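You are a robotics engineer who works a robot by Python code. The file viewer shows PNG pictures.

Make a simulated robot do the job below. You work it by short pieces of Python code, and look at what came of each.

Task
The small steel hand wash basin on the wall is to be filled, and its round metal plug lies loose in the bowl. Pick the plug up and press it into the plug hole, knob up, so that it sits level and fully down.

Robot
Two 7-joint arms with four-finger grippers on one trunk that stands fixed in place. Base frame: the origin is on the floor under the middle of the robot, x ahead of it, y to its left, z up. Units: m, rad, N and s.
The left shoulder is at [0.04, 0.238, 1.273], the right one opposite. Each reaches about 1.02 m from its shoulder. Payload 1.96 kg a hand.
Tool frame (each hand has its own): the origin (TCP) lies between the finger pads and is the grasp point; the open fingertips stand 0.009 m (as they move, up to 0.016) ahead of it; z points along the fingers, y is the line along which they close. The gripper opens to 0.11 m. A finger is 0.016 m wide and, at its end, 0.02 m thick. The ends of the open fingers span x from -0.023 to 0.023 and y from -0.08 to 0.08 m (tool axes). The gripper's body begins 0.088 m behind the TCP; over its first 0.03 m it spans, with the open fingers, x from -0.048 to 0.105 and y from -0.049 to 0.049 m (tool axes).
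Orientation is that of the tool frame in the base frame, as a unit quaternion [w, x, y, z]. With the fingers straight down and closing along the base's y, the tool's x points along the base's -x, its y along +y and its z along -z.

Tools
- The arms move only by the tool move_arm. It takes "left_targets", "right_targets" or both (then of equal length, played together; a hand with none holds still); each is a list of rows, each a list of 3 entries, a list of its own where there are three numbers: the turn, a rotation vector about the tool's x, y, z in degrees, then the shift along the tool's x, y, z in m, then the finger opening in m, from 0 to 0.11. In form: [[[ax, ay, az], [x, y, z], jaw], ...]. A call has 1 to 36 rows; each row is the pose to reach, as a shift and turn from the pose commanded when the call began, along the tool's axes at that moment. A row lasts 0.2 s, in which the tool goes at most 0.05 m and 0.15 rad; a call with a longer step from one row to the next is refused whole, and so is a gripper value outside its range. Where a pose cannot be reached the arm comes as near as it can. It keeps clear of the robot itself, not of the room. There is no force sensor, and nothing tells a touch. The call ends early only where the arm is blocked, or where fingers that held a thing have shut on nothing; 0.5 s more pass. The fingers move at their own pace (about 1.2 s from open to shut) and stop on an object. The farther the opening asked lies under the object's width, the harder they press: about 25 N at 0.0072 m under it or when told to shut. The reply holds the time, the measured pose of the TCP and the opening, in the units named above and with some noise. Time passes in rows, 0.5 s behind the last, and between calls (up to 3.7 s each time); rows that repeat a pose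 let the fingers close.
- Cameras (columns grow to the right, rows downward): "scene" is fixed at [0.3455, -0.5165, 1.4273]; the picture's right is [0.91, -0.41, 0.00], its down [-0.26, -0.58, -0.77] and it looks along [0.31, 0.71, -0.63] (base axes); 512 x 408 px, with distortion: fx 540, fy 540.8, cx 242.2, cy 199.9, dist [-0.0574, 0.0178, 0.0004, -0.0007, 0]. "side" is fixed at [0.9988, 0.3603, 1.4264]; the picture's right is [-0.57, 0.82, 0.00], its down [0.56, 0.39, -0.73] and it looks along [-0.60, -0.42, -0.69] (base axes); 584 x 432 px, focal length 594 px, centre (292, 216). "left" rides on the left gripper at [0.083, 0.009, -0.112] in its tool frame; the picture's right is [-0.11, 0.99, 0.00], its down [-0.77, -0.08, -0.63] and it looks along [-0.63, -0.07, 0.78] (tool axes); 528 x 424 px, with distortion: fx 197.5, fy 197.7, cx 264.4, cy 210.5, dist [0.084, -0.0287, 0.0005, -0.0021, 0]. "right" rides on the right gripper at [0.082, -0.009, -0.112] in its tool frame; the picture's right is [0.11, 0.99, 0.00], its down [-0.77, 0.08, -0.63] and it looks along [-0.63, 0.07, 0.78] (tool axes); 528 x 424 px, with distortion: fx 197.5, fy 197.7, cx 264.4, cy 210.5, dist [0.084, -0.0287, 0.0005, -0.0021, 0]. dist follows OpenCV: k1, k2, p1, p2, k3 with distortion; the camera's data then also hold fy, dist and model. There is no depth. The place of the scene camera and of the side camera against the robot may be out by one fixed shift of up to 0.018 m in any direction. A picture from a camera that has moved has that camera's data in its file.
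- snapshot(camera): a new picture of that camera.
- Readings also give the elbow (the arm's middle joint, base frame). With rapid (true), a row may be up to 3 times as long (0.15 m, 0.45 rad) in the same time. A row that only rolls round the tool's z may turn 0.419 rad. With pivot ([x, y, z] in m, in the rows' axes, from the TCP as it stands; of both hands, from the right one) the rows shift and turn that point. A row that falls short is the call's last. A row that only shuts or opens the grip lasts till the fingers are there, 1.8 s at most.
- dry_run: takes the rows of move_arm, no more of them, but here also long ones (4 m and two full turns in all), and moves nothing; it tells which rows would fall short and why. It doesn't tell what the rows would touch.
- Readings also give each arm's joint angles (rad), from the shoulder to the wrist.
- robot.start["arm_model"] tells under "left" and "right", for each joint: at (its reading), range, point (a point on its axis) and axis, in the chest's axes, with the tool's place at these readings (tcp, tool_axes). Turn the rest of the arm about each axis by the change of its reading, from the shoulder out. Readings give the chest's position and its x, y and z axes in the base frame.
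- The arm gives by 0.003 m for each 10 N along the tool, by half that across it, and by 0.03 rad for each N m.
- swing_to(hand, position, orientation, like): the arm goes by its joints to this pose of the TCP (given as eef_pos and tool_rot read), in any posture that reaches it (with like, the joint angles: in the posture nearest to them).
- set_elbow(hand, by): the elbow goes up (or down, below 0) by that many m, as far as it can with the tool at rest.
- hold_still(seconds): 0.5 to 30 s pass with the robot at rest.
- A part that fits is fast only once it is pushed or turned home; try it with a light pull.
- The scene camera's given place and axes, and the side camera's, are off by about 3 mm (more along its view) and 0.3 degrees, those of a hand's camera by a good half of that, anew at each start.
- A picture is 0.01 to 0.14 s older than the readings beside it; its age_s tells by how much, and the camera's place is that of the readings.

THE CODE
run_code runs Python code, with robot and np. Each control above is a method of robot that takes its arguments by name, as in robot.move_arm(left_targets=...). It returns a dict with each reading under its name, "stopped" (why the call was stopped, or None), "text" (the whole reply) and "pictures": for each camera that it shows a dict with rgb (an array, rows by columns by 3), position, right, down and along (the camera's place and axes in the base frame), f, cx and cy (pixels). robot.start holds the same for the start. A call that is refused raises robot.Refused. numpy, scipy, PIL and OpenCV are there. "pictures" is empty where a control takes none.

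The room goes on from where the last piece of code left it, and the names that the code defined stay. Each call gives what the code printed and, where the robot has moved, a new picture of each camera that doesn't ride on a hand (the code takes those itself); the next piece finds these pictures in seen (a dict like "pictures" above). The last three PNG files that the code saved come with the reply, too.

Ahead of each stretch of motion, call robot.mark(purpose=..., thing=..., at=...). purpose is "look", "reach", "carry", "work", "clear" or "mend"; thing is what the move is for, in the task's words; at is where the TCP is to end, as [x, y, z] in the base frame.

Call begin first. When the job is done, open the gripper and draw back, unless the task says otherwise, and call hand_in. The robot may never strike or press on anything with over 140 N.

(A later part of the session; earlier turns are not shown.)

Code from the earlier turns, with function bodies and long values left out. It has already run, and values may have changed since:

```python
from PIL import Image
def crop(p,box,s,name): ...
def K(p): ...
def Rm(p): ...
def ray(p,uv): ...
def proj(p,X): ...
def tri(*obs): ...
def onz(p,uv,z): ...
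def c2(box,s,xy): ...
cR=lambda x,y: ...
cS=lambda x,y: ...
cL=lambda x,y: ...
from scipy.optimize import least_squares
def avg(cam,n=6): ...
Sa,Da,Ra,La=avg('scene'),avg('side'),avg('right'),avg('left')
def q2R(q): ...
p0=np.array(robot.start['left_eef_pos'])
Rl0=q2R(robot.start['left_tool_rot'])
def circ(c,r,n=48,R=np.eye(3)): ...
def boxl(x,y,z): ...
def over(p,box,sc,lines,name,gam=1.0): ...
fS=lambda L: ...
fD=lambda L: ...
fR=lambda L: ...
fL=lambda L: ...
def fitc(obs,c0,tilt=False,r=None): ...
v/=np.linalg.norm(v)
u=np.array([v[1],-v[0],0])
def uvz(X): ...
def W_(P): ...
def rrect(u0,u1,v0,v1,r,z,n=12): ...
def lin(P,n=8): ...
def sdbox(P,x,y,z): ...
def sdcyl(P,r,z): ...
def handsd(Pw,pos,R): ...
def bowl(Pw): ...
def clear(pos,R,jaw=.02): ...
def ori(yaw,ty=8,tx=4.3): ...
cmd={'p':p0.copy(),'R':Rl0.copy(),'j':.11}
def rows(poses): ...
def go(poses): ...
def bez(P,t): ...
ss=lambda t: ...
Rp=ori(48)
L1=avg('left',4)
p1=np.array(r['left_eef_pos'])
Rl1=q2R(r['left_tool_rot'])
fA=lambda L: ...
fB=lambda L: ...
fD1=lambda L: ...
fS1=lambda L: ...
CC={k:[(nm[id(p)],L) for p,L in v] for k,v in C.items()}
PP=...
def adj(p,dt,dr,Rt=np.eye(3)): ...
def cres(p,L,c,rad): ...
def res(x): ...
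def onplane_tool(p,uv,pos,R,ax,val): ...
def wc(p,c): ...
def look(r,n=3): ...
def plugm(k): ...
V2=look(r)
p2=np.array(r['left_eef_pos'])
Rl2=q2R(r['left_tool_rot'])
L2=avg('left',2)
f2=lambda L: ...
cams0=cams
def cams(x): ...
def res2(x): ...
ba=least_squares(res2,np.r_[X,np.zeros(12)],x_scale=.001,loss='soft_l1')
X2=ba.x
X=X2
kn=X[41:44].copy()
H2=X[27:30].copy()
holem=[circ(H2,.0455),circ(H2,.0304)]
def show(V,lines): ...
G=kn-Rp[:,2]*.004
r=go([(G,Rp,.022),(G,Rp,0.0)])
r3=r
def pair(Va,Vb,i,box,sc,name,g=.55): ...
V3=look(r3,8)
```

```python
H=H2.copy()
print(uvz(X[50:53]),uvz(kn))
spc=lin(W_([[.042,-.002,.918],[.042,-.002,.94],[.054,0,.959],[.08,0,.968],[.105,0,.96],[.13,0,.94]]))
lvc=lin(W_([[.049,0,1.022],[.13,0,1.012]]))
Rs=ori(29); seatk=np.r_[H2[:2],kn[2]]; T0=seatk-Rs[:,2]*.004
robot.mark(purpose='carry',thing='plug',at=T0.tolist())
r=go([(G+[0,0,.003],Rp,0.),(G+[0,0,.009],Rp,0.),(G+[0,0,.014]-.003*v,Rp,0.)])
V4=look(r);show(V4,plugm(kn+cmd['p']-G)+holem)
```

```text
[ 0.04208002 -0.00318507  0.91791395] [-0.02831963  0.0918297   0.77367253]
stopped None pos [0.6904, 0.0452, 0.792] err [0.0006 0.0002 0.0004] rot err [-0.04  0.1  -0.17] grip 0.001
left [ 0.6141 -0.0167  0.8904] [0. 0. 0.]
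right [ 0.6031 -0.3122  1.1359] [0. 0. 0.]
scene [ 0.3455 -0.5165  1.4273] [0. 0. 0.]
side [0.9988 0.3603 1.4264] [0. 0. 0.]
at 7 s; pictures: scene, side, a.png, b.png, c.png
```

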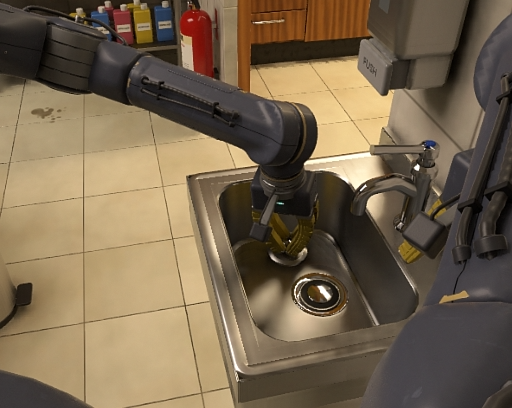

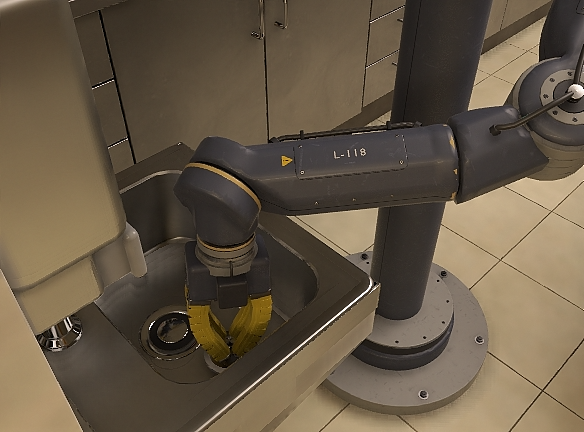

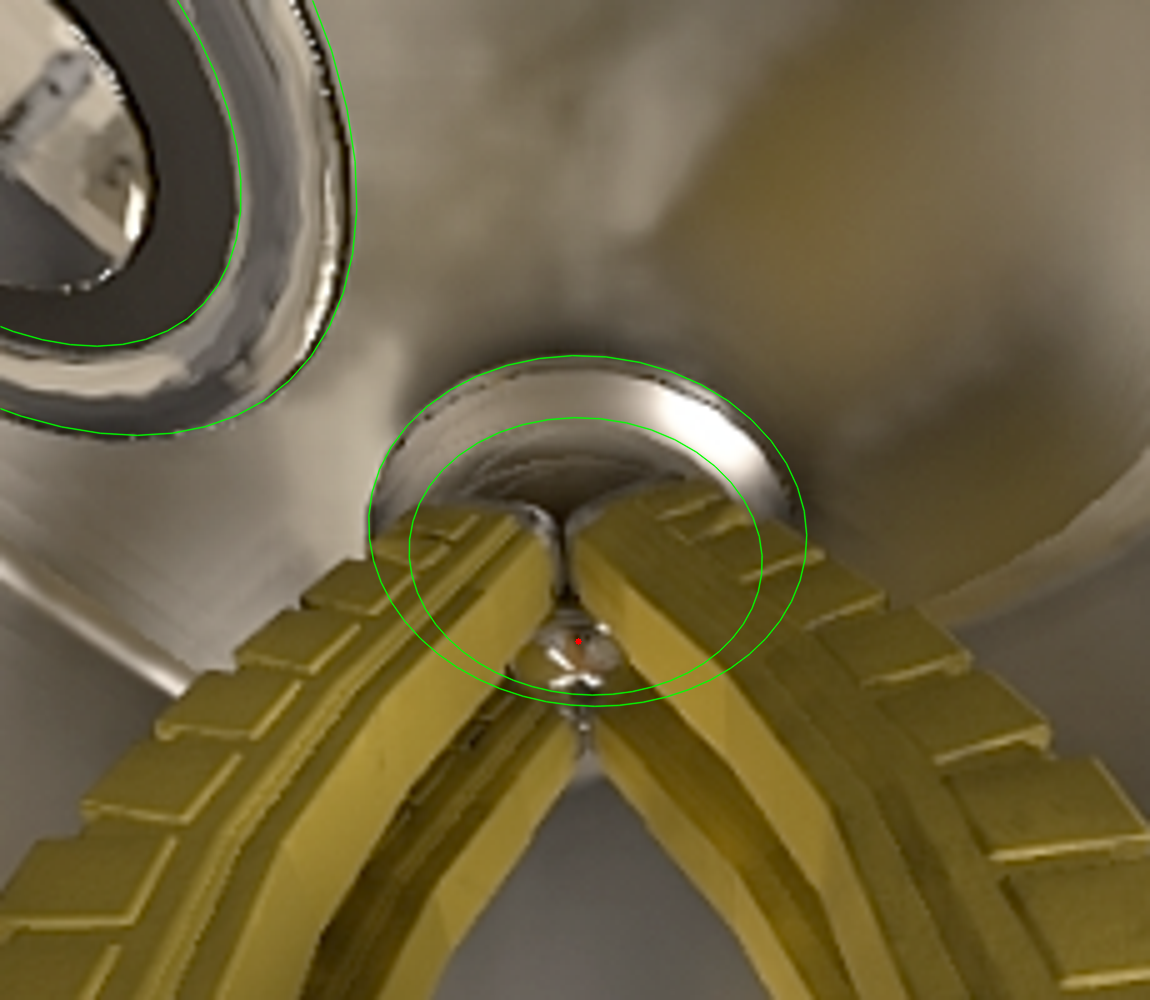

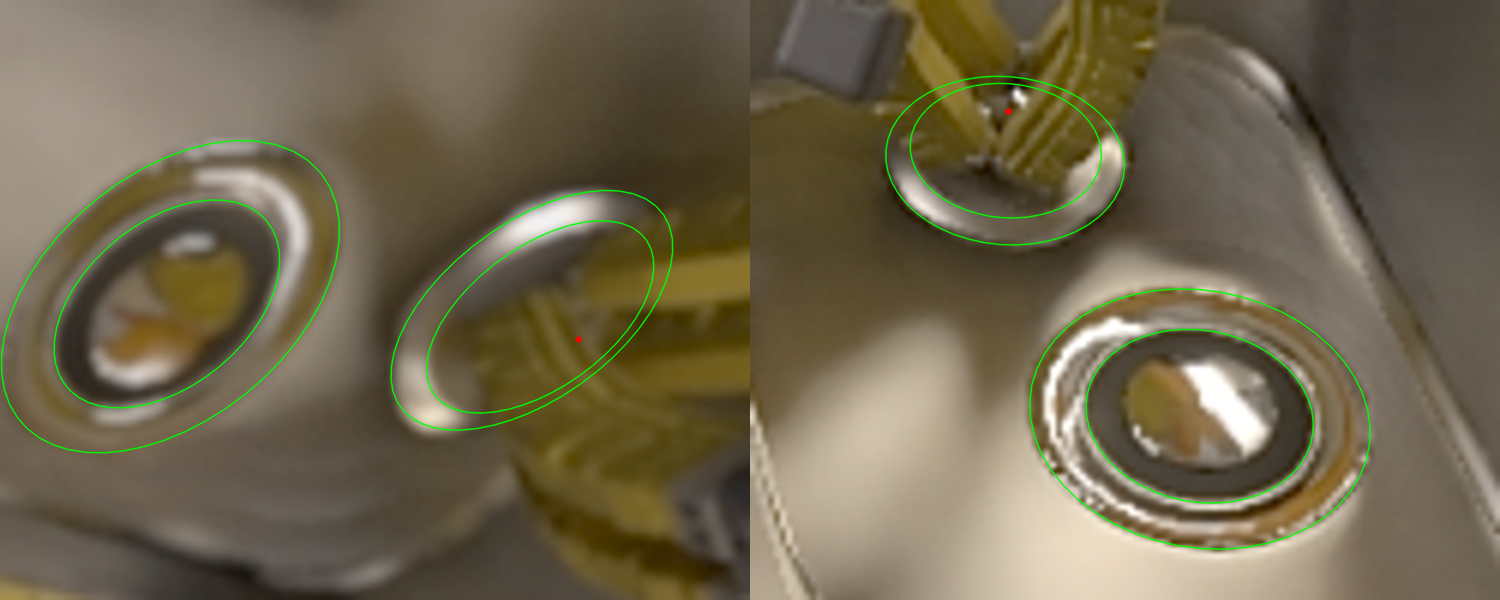

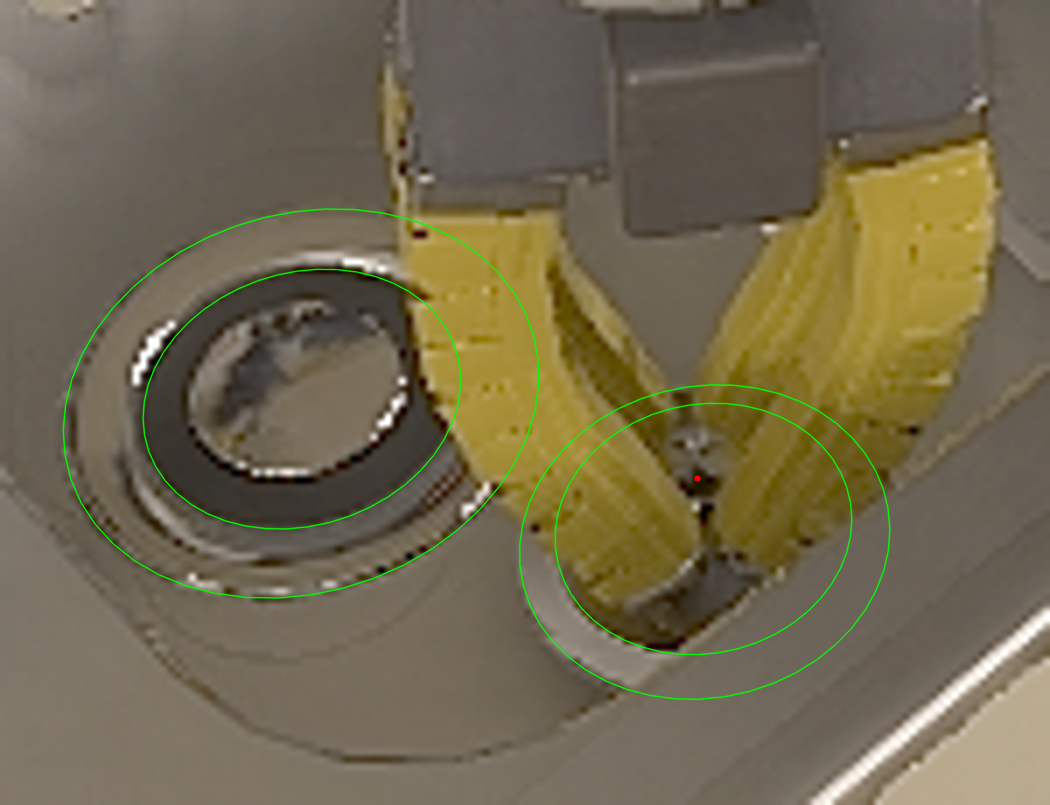

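```python
st=cmd['p'].copy(); T1=T0+[0,0,.011]
N=12;path=[]
for i in range(1,N+1):
    t=ss(i/N)
    path.append((bez([st,st-.05*v+.002*u+[0,0,.002],T1-.022*u+.003*v+[0,0,.005],T1],t),ori(48+(29-48)*ss(i/N*1.05)),0.))
for a in path: print(uvz(a[0]).round(3),clear(*a))
assert min(min(clear(*a).values()) for a in path)>.007
robot.mark(purpose='carry',thing='plug',at=T0.tolist())
r=go(path)
k5=T1+Rs[:,2]*.004
V5=look(r);show(V5,plugm(k5)+holem)
```

```text
[-0.029  0.086  0.792] {'spout': 0.055, 'lever': 0.0651, 'cam': 0.0246, 'body': 0.0289}
[-0.028  0.078  0.792] {'spout': 0.0511, 'lever': 0.0614, 'cam': 0.0239, 'body': 0.0366}
[-0.028  0.066  0.792] {'spout': 0.0448, 'lever': 0.0564, 'cam': 0.023, 'body': 0.0403}
[-0.027  0.053  0.793] {'spout': 0.0364, 'lever': 0.0512, 'cam': 0.0222, 'body': 0.0415}
[-0.025  0.039  0.793] {'spout': 0.0264, 'lever': 0.0465, 'cam': 0.0216, 'body': 0.0433}
[-0.022  0.027  0.793] {'spout': 0.0175, 'lever': 0.0425, 'cam': 0.0212, 'body': 0.0462}
[-0.019  0.016  0.792] {'spout': 0.0131, 'lever': 0.0387, 'cam': 0.0211, 'body': 0.05}
[-0.014  0.008  0.792] {'spout': 0.0126, 'lever': 0.0347, 'cam': 0.0214, 'body': 0.0522}
[-0.01   0.004  0.791] {'spout': 0.0133, 'lever': 0.0306, 'cam': 0.0224, 'body': 0.0475}
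[-0.005  0.001  0.79 ] {'spout': 0.0127, 'lever': 0.0266, 'cam': 0.0239, 'body': 0.043}
[-0.002  0.     0.789] {'spout': 0.0113, 'lever': 0.0236, 'cam': 0.0255, 'body': 0.0397}
[-0.001 -0.     0.789] {'spout': 0.0106, 'lever': 0.0224, 'cam': 0.0264, 'body': 0.0384}
stopped None pos [0.7009, -0.0485, 0.7881] err [-0.0001 -0.0012 -0.0005] rot err [-0.04  0.09 -0.07] grip 0.001
left [ 0.6094 -0.0816  0.8874] [0. 0. 0.]
right [ 0.6031 -0.3122  1.1359] [0. 0. 0.]
scene [ 0.3455 -0.5165  1.4273] [0. 0. 0.]
side [0.9988 0.3603 1.4264] [0. 0. 0.]
at 10 s; pictures: scene, side, a.png, b.png, c.png
```

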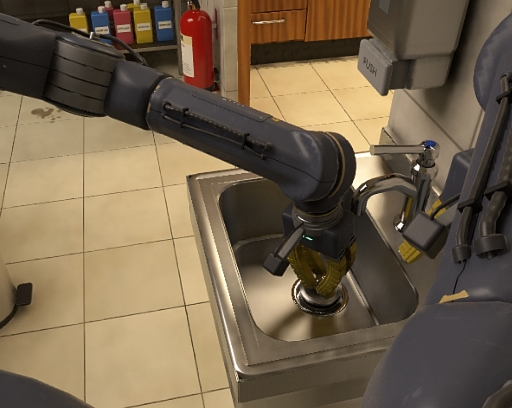

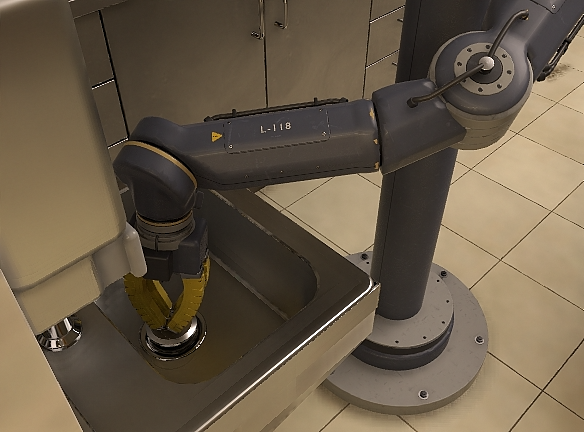

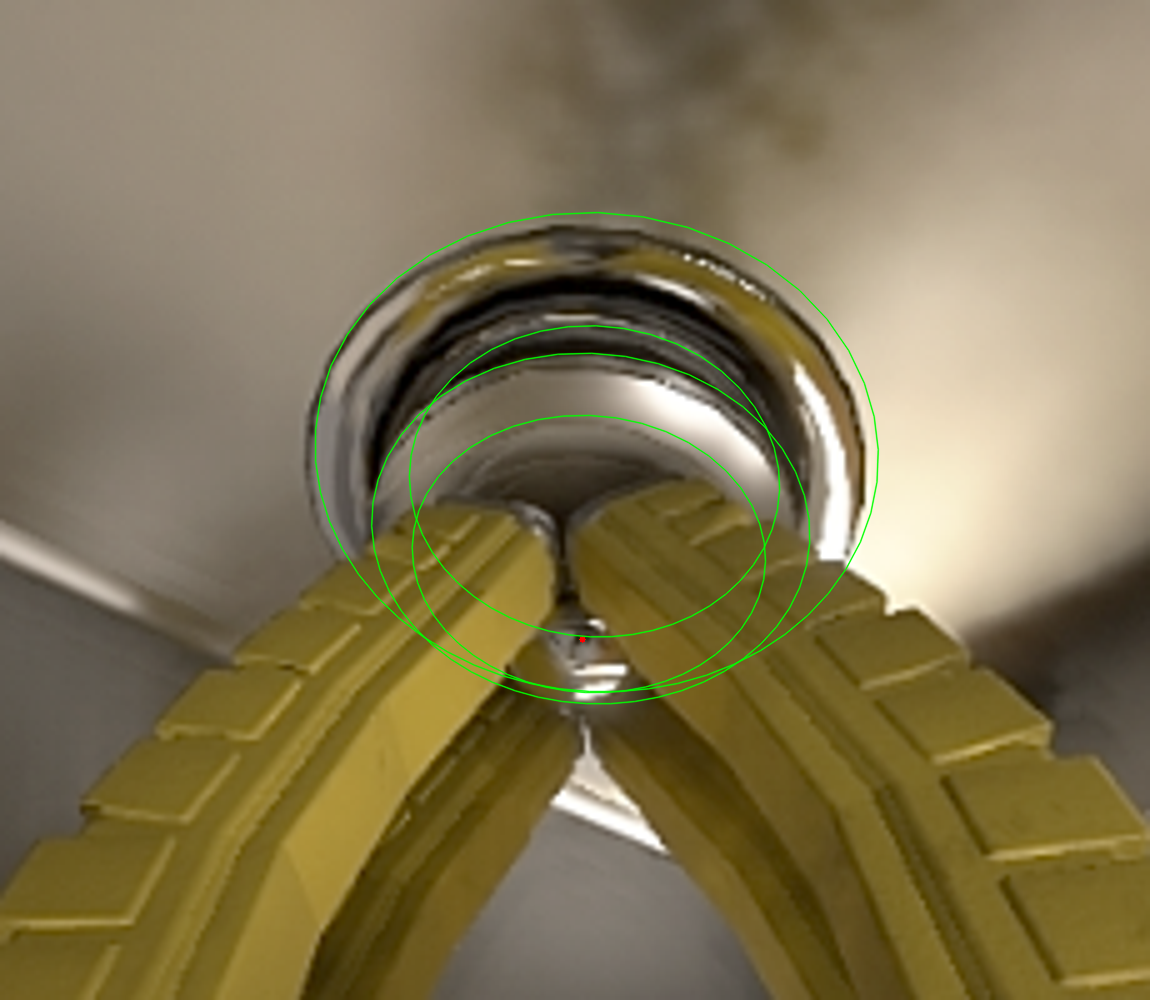

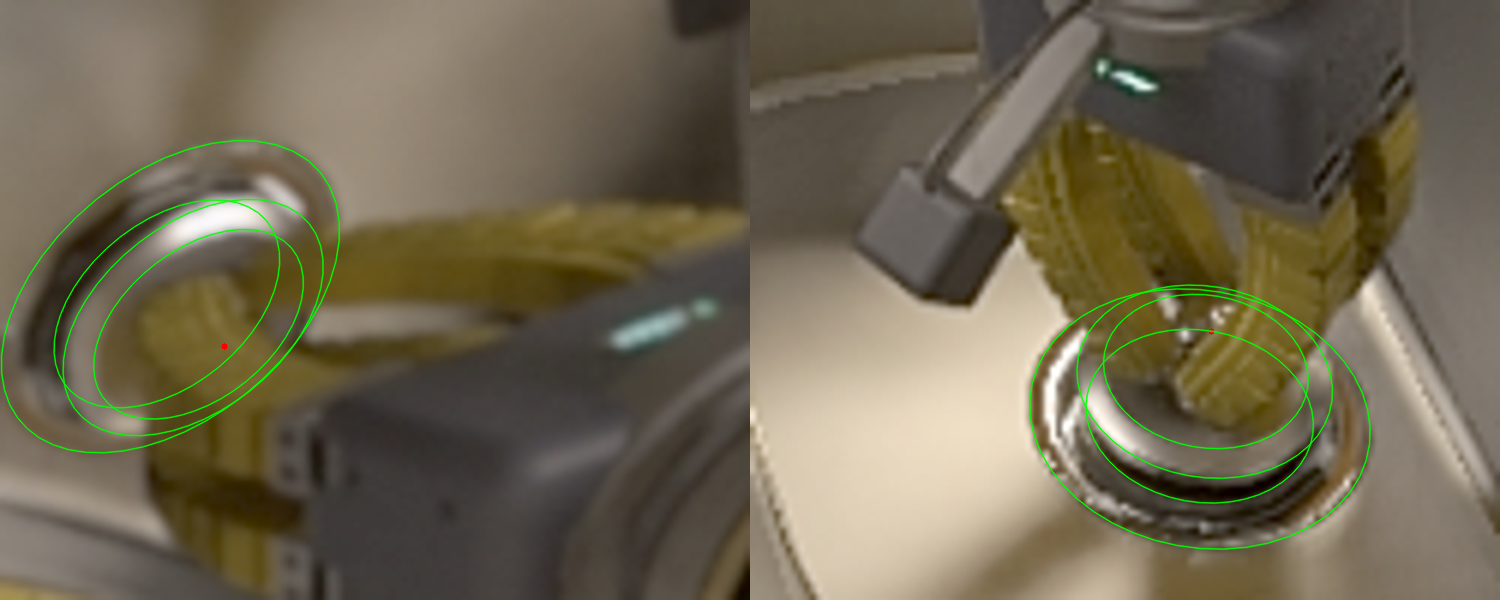

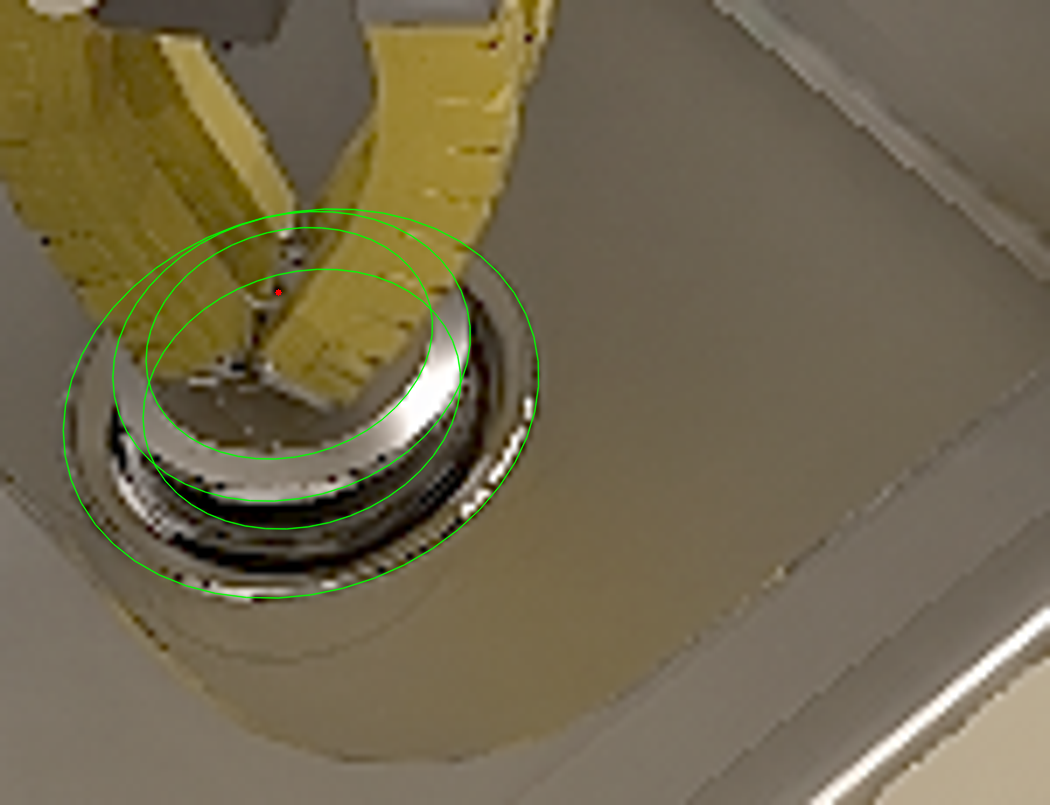

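```python
r5=r
def fitxy(p,L,z,rad):
    Pn=np.array([onz(p,a,z) for a in L])[:,:2]
    q=least_squares(lambda c:np.linalg.norm(Pn-c,axis=1)-rad,H2[:2],x_scale=.001);return q.x,q.fun.std()
fl_=f2([(305,460),(325,370),(400,282),(490,238),(580,225),(690,243),(780,300),(845,385),(866,480),(852,550),(322,548)])
pl_=f2([(371,510),(395,450),(445,400),(510,370),(580,361),(660,372),(730,407),(785,468)])
a,_=fitxy(V5[0],fl_,H2[2],.0455);b,__=fitxy(V5[0],pl_,.7555+.011,.0337);print(a,b,b-a,_,__)
over(V5[0],(200,105,335,200),9,[],'a.png',.7)
over(V5[3],(134,305,214,370),13,[],'b.png',.55)
over(V5[1],(400,130,528,290),7,[],'c.png',.6)
```

```text
[ 0.7039577  -0.04822787] [ 0.70258218 -0.04726768] [-0.00137552  0.00096019] 0.00043485120107379465 7.946256195443979e-05
at 10 s; pictures: a.png, b.png, c.png
```

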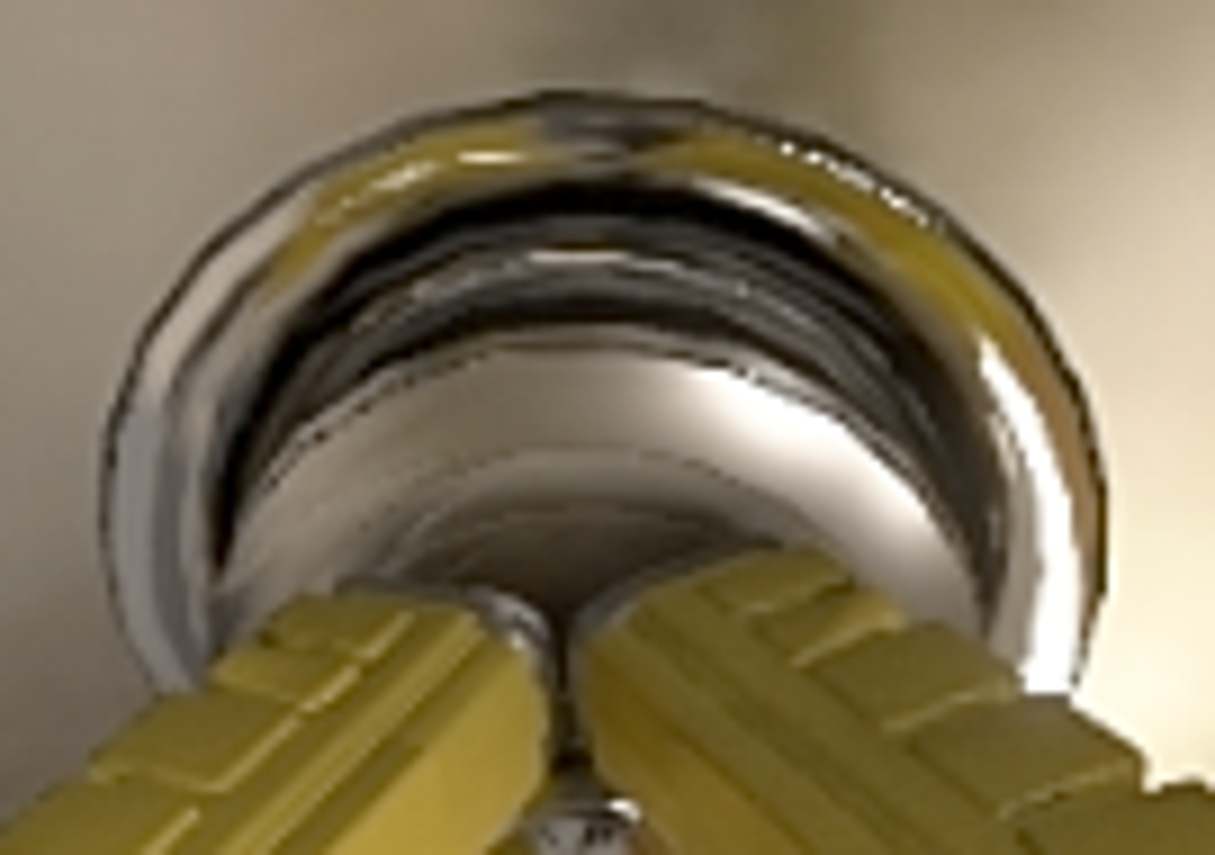

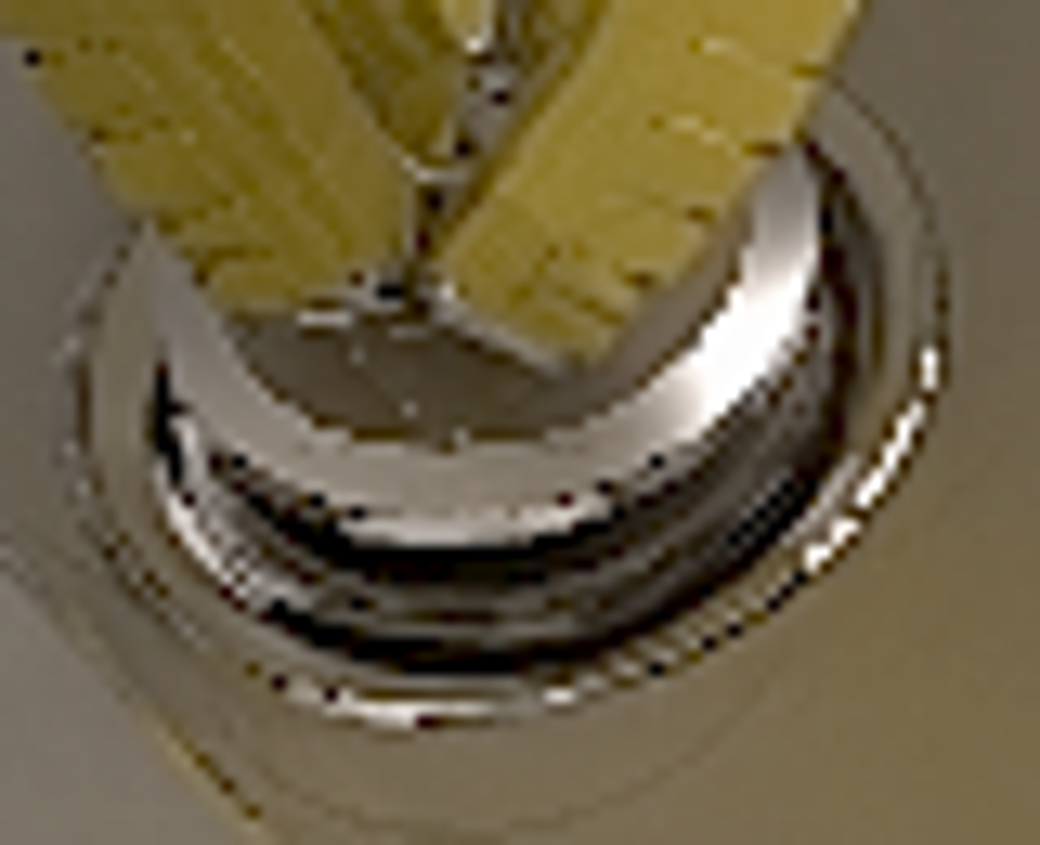

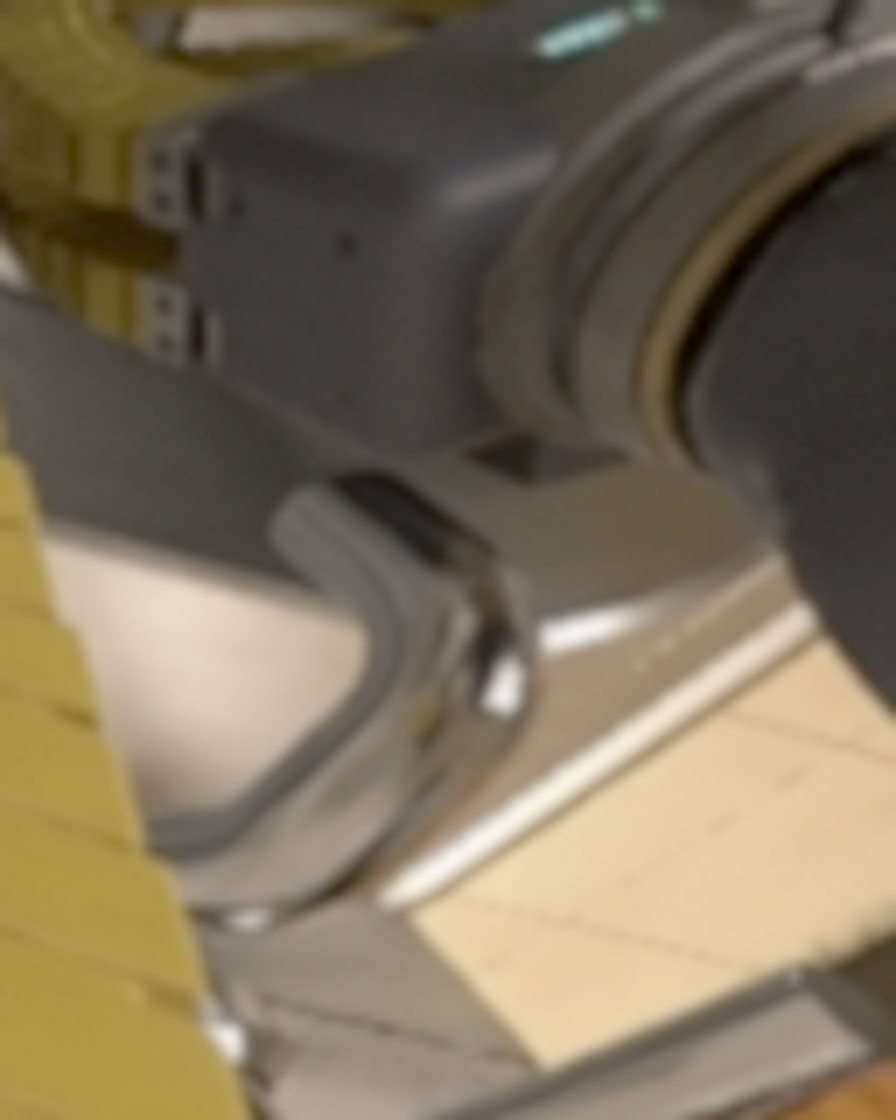

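```python
T=T0+[.0009,-.0007,0]
robot.mark(purpose='work',thing='plug into the plug hole',at=(T-[0,0,.005]).tolist())
r=go([(T+[0,0,dz],Rs,0.) for dz in(.009,.005,.002,-.001,-.003,-.005)])
V6=look(r);show(V6,plugm(seatk)+holem[:1]);r6=r
```

```text
stopped None pos [0.7026, -0.0483, 0.7755] err [ 0.0007 -0.0003  0.0029] rot err [-0.05  0.1   0.04] grip 0.0017
left [ 0.6099 -0.0807  0.8751] [0. 0. 0.]
right [ 0.6028 -0.312   1.1362] [0. 0. 0.]
scene [ 0.3455 -0.5165  1.4273] [0. 0. 0.]
side [0.9988 0.3603 1.4264] [0. 0. 0.]
at 12 s; pictures: scene, side, a.png, b.png, c.png
```

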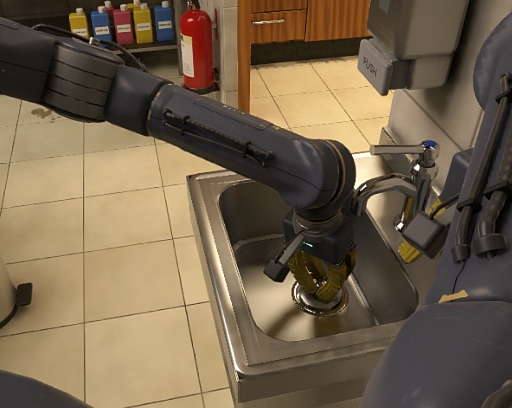

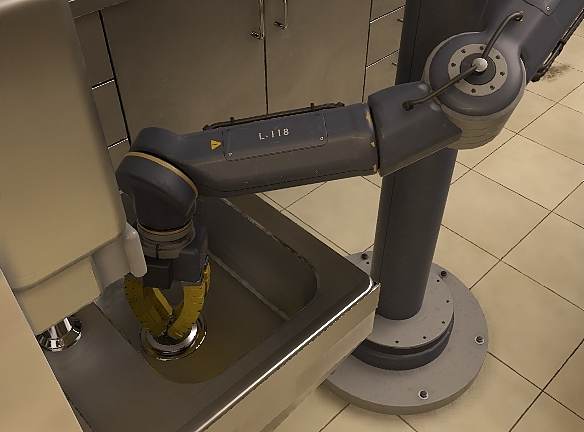

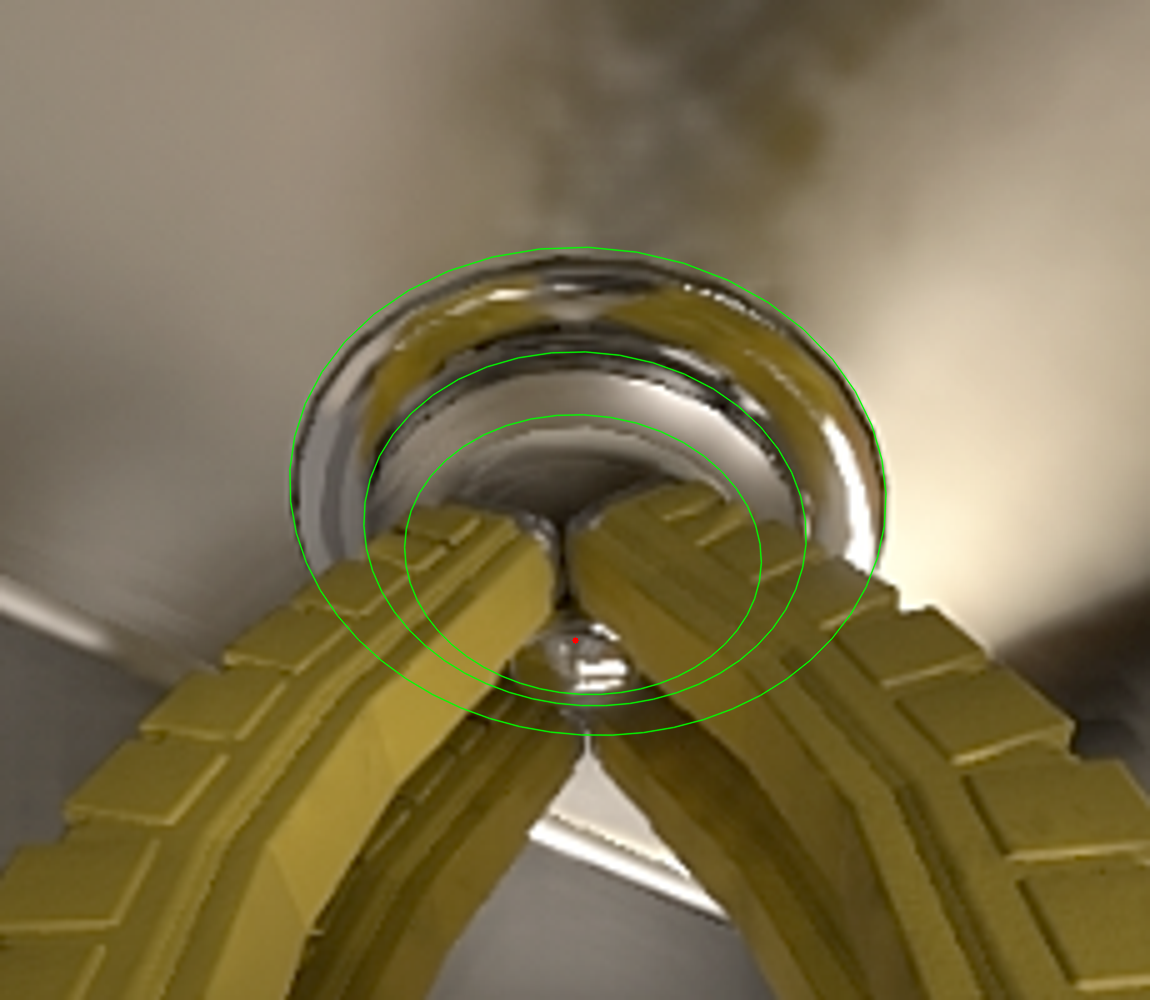

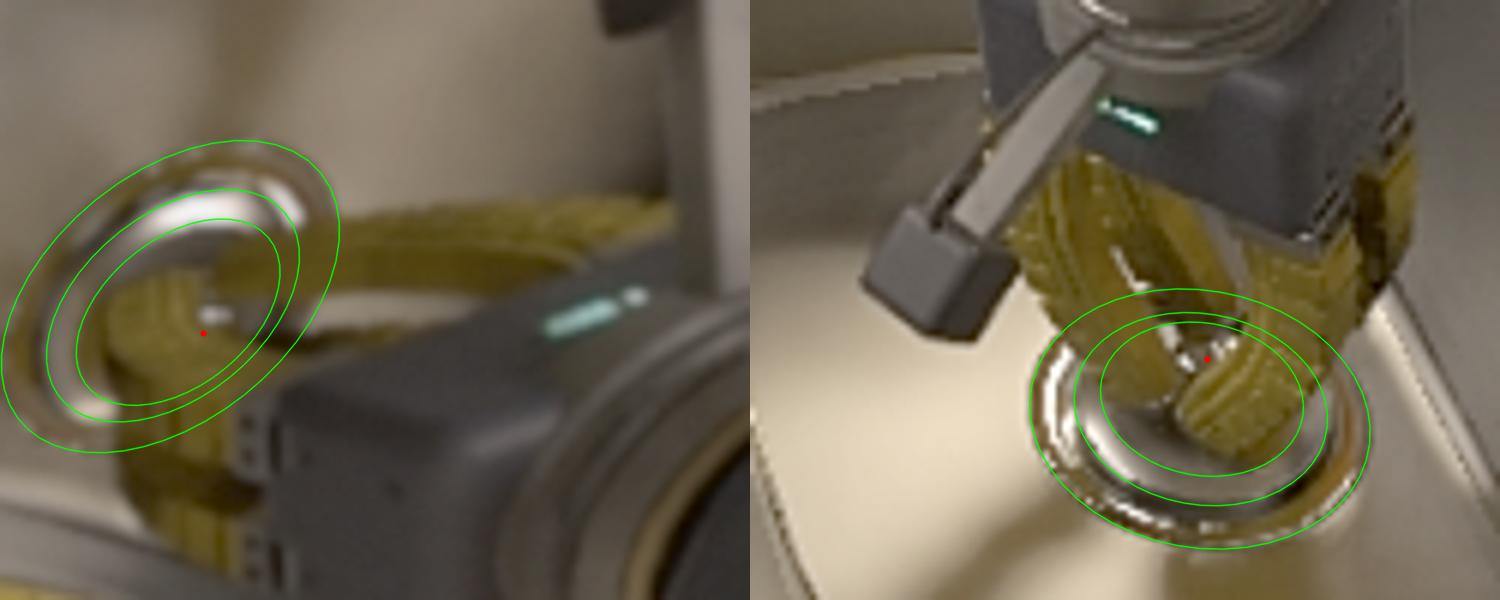

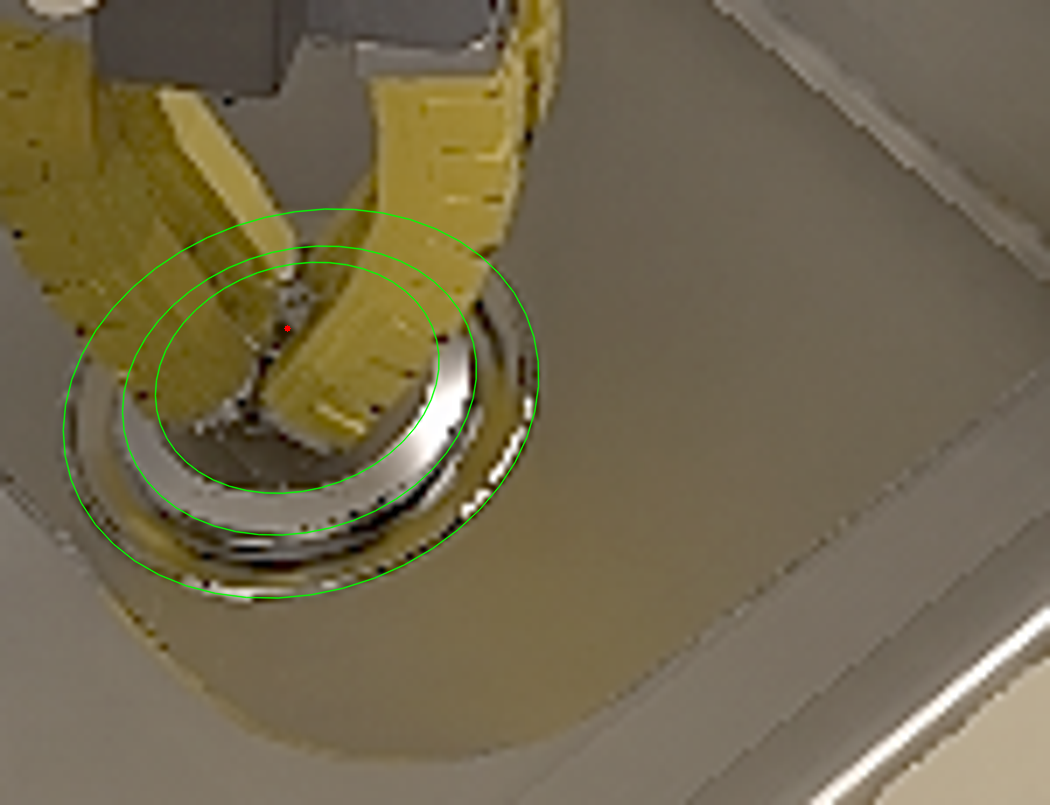

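```python
robot.mark(purpose='work',thing='plug into the plug hole',at=(T-[0,0,.006]).tolist())
r=go([(T+[-.0004,.0002,dz],Rs,0.) for dz in(-.008,-.011,-.014)])
V7=look(r);r7=r
pair(V6,V7,0,(195,105,340,240),6,'a.png',.7)
pair(V6,V7,2,(288,265,352,322),13,'b.png')
pair(V6,V7,3,(134,300,214,366),11,'c.png')
```

```text
stopped None pos [0.7028, -0.0479, 0.7725] err [ 0.0013 -0.0001  0.0089] rot err [-0.09 -0.16 -0.07] grip 0.0061
left [ 0.6091 -0.0824  0.8704] [0. 0. 0.]
right [ 0.6012 -0.312   1.1367] [0. 0. 0.]
scene [ 0.3455 -0.5165  1.4273] [0. 0. 0.]
side [0.9988 0.3603 1.4264] [0. 0. 0.]
at 13 s; pictures: scene, side, a.png, b.png, c.png
```

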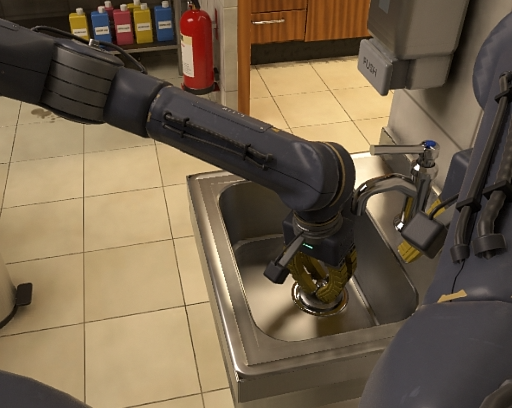

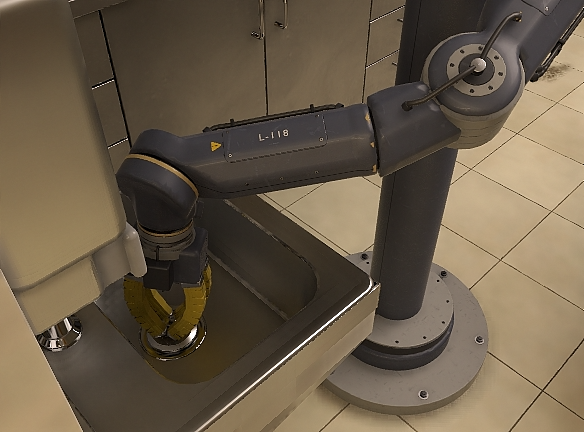

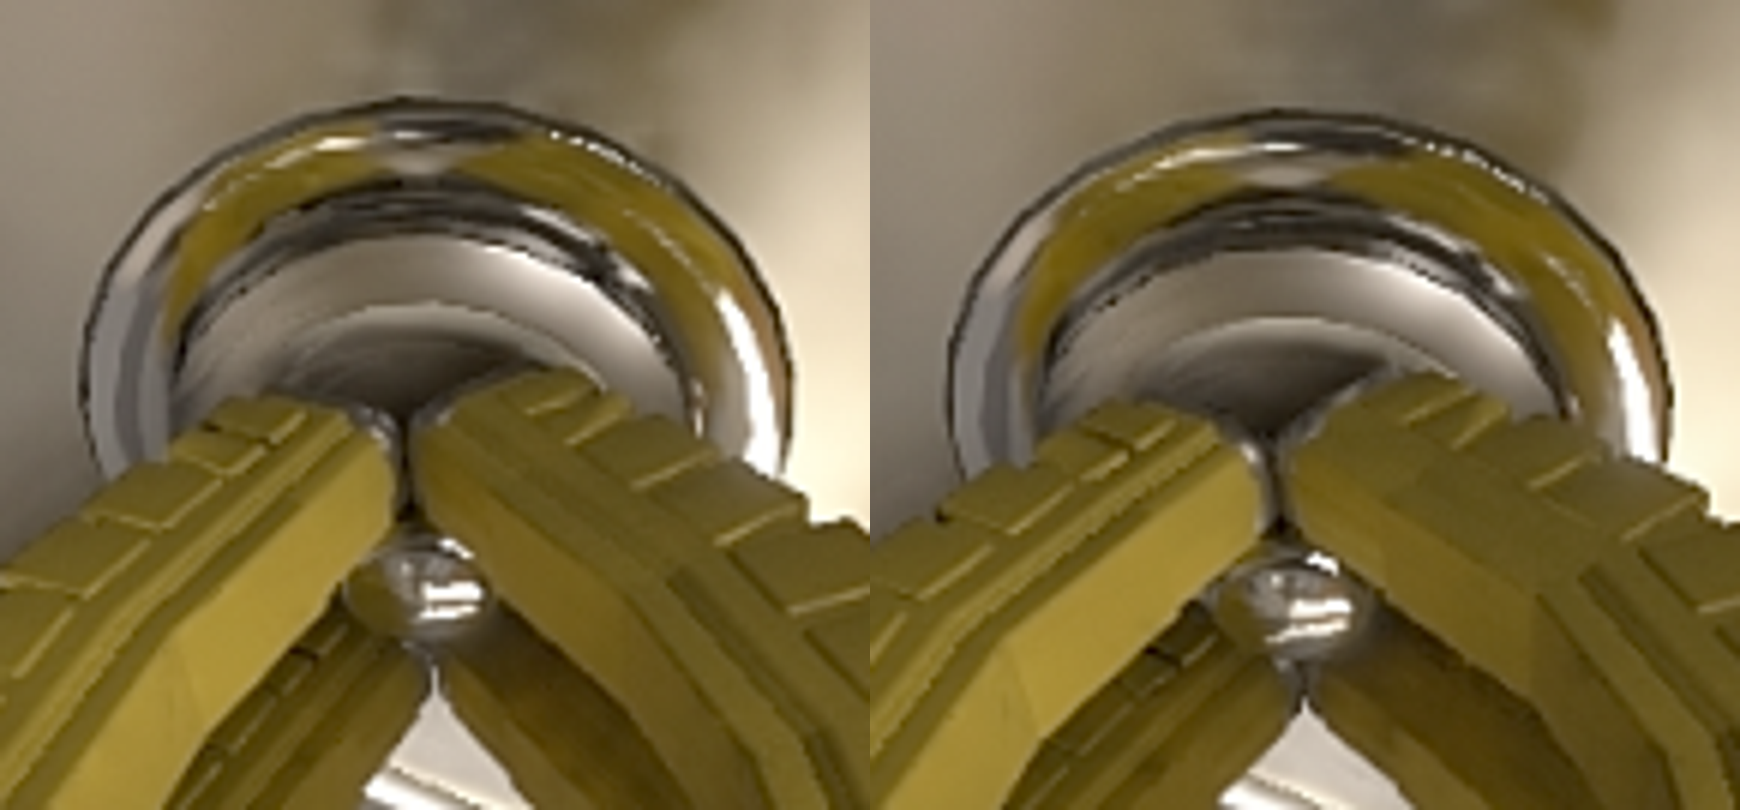

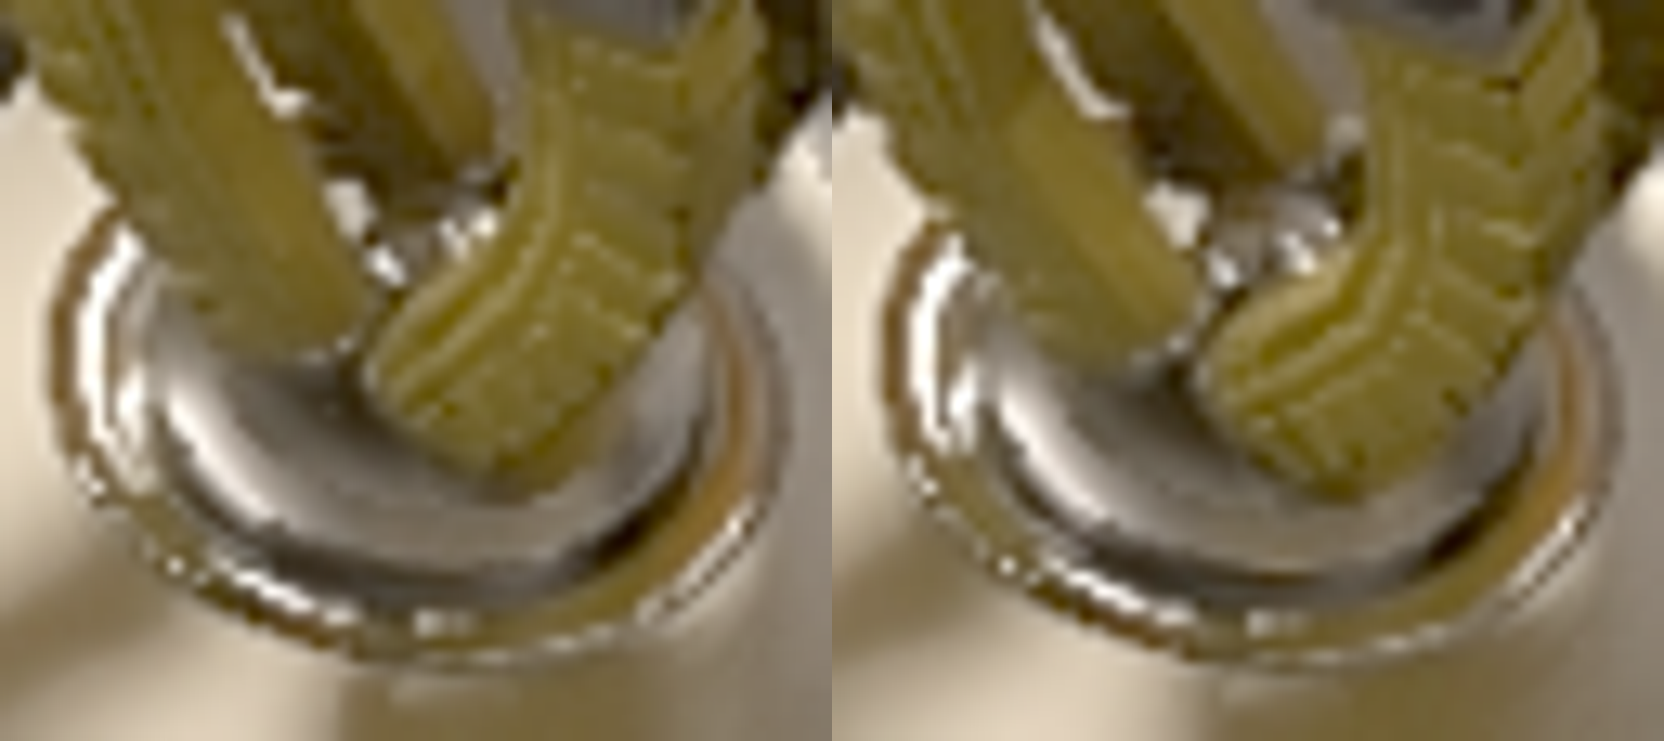

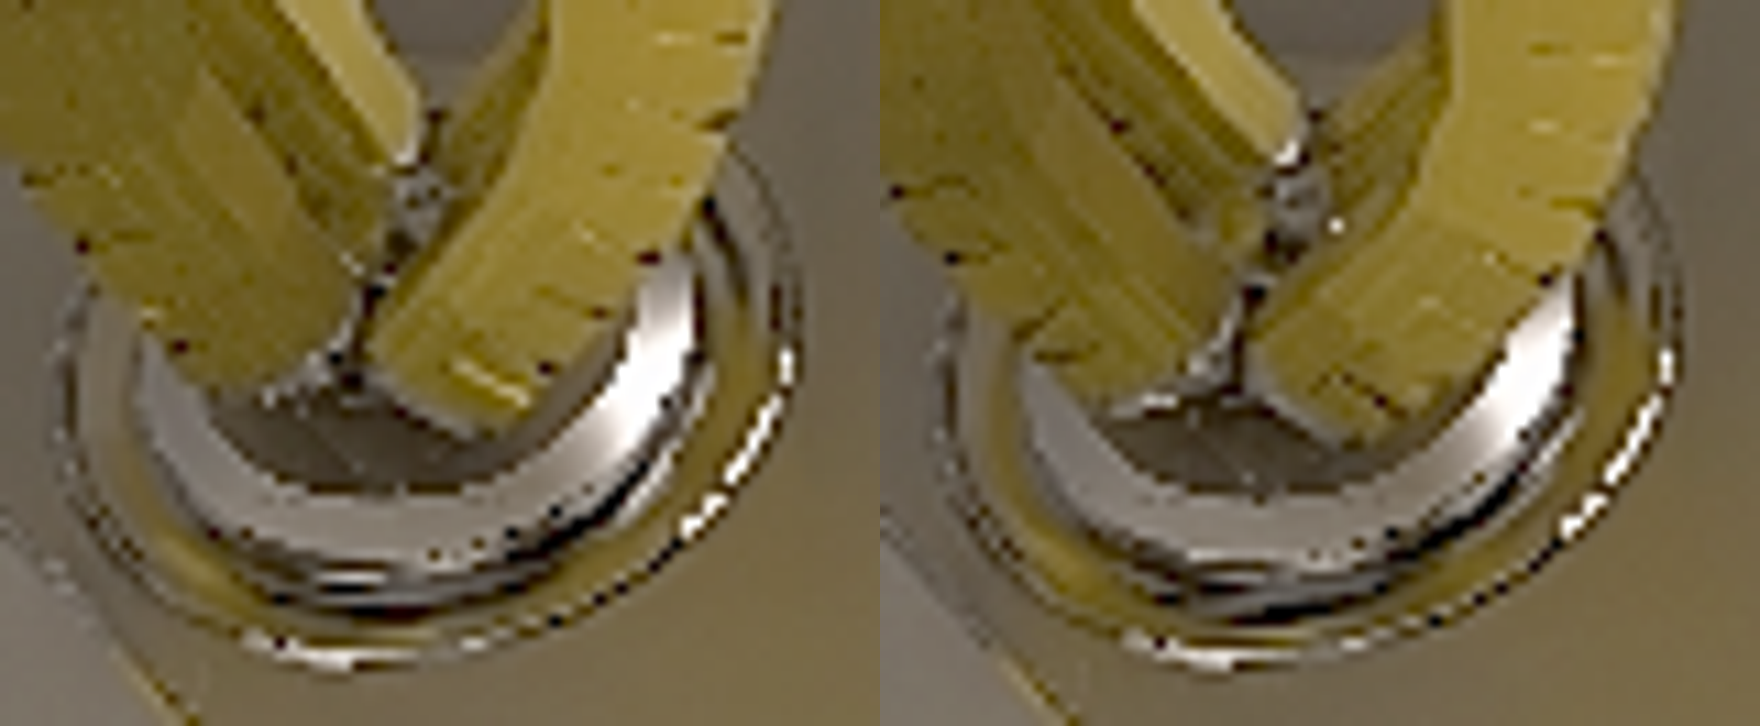

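```python
gL=lambda L:[c2((195,105),6,(a[0]-870,a[1])) for a in L];gS=lambda L:[c2((288,265),13,(a[0]-832,a[1])) for a in L];gD=lambda L:[c2((134,300),11,(a[0]-880,a[1])) for a in L]
ls=[circ(H2,.0455),circ([*H2[:2],.7555],.0337),circ([*H2[:2],.7592],.0269)]
flL=gL([(947,400),(970,295),(1040,208),(1160,135),(1290,108),(1420,125),(1540,180),(1630,275),(1673,400),(1668,465),(958,480)])
q=least_squares(lambda d:np.r_[cres(adj(V7[0],d,np.zeros(3)),flL,H2,.0455)/.3,d/.002],np.zeros(3),x_scale=.001);print(q.x)
L7=adj(V7[0],q.x,np.zeros(3))
pe=[(L7,gL([(1048,380),(1100,305),(1190,255),(1290,238),(1400,254),(1490,302),(1555,380)])),
(V7[2],gS([(992,400),(1030,480),(1110,540),(1250,575),(1390,560),(1480,505),(1535,410)])),
(V7[3],gD([(1015,380),(1050,480),(1130,545),(1250,572),(1380,555),(1490,490),(1570,385),(1585,290)]))]
pt=[(L7,gL([(1120,385),(1200,333),(1295,316),(1400,333),(1460,368)])),
(V7[3],gD([(1085,415),(1150,470),(1260,497),(1380,478),(1470,410),(1520,320)])),
(V7[2],gS([(1100,462),(1200,503),(1300,507),(1400,475)]))]
for o in(pe,pt): print(fitc(o,H2),fitc(o,H2,True))
print(H2)
over(L7,(195,105,340,215),9,ls,'a.png',.7);over(V7[2],(288,265,352,322),16,ls,'b.png',.6);over(V7[3],(134,300,214,366),13,ls,'c.png',.55)
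```

```text
[0.00033482 0.00062924 0.00019059]
(array([ 0.7024, -0.0474,  0.7551,  0.0343]), 0.0003) (array([ 0.703 , -0.047 ,  0.7552,  0.0344, -0.0478, -0.0059]), 0.0003)
(array([ 0.7017, -0.0475,  0.7598,  0.0275]), 0.0005) (array([ 0.703 , -0.0479,  0.76  ,  0.0276, -0.1042,  0.0502]), 0.0003)
[ 0.70159089 -0.04733578  0.75221314]
at 13 s; pictures: a.png, b.png, c.png
```

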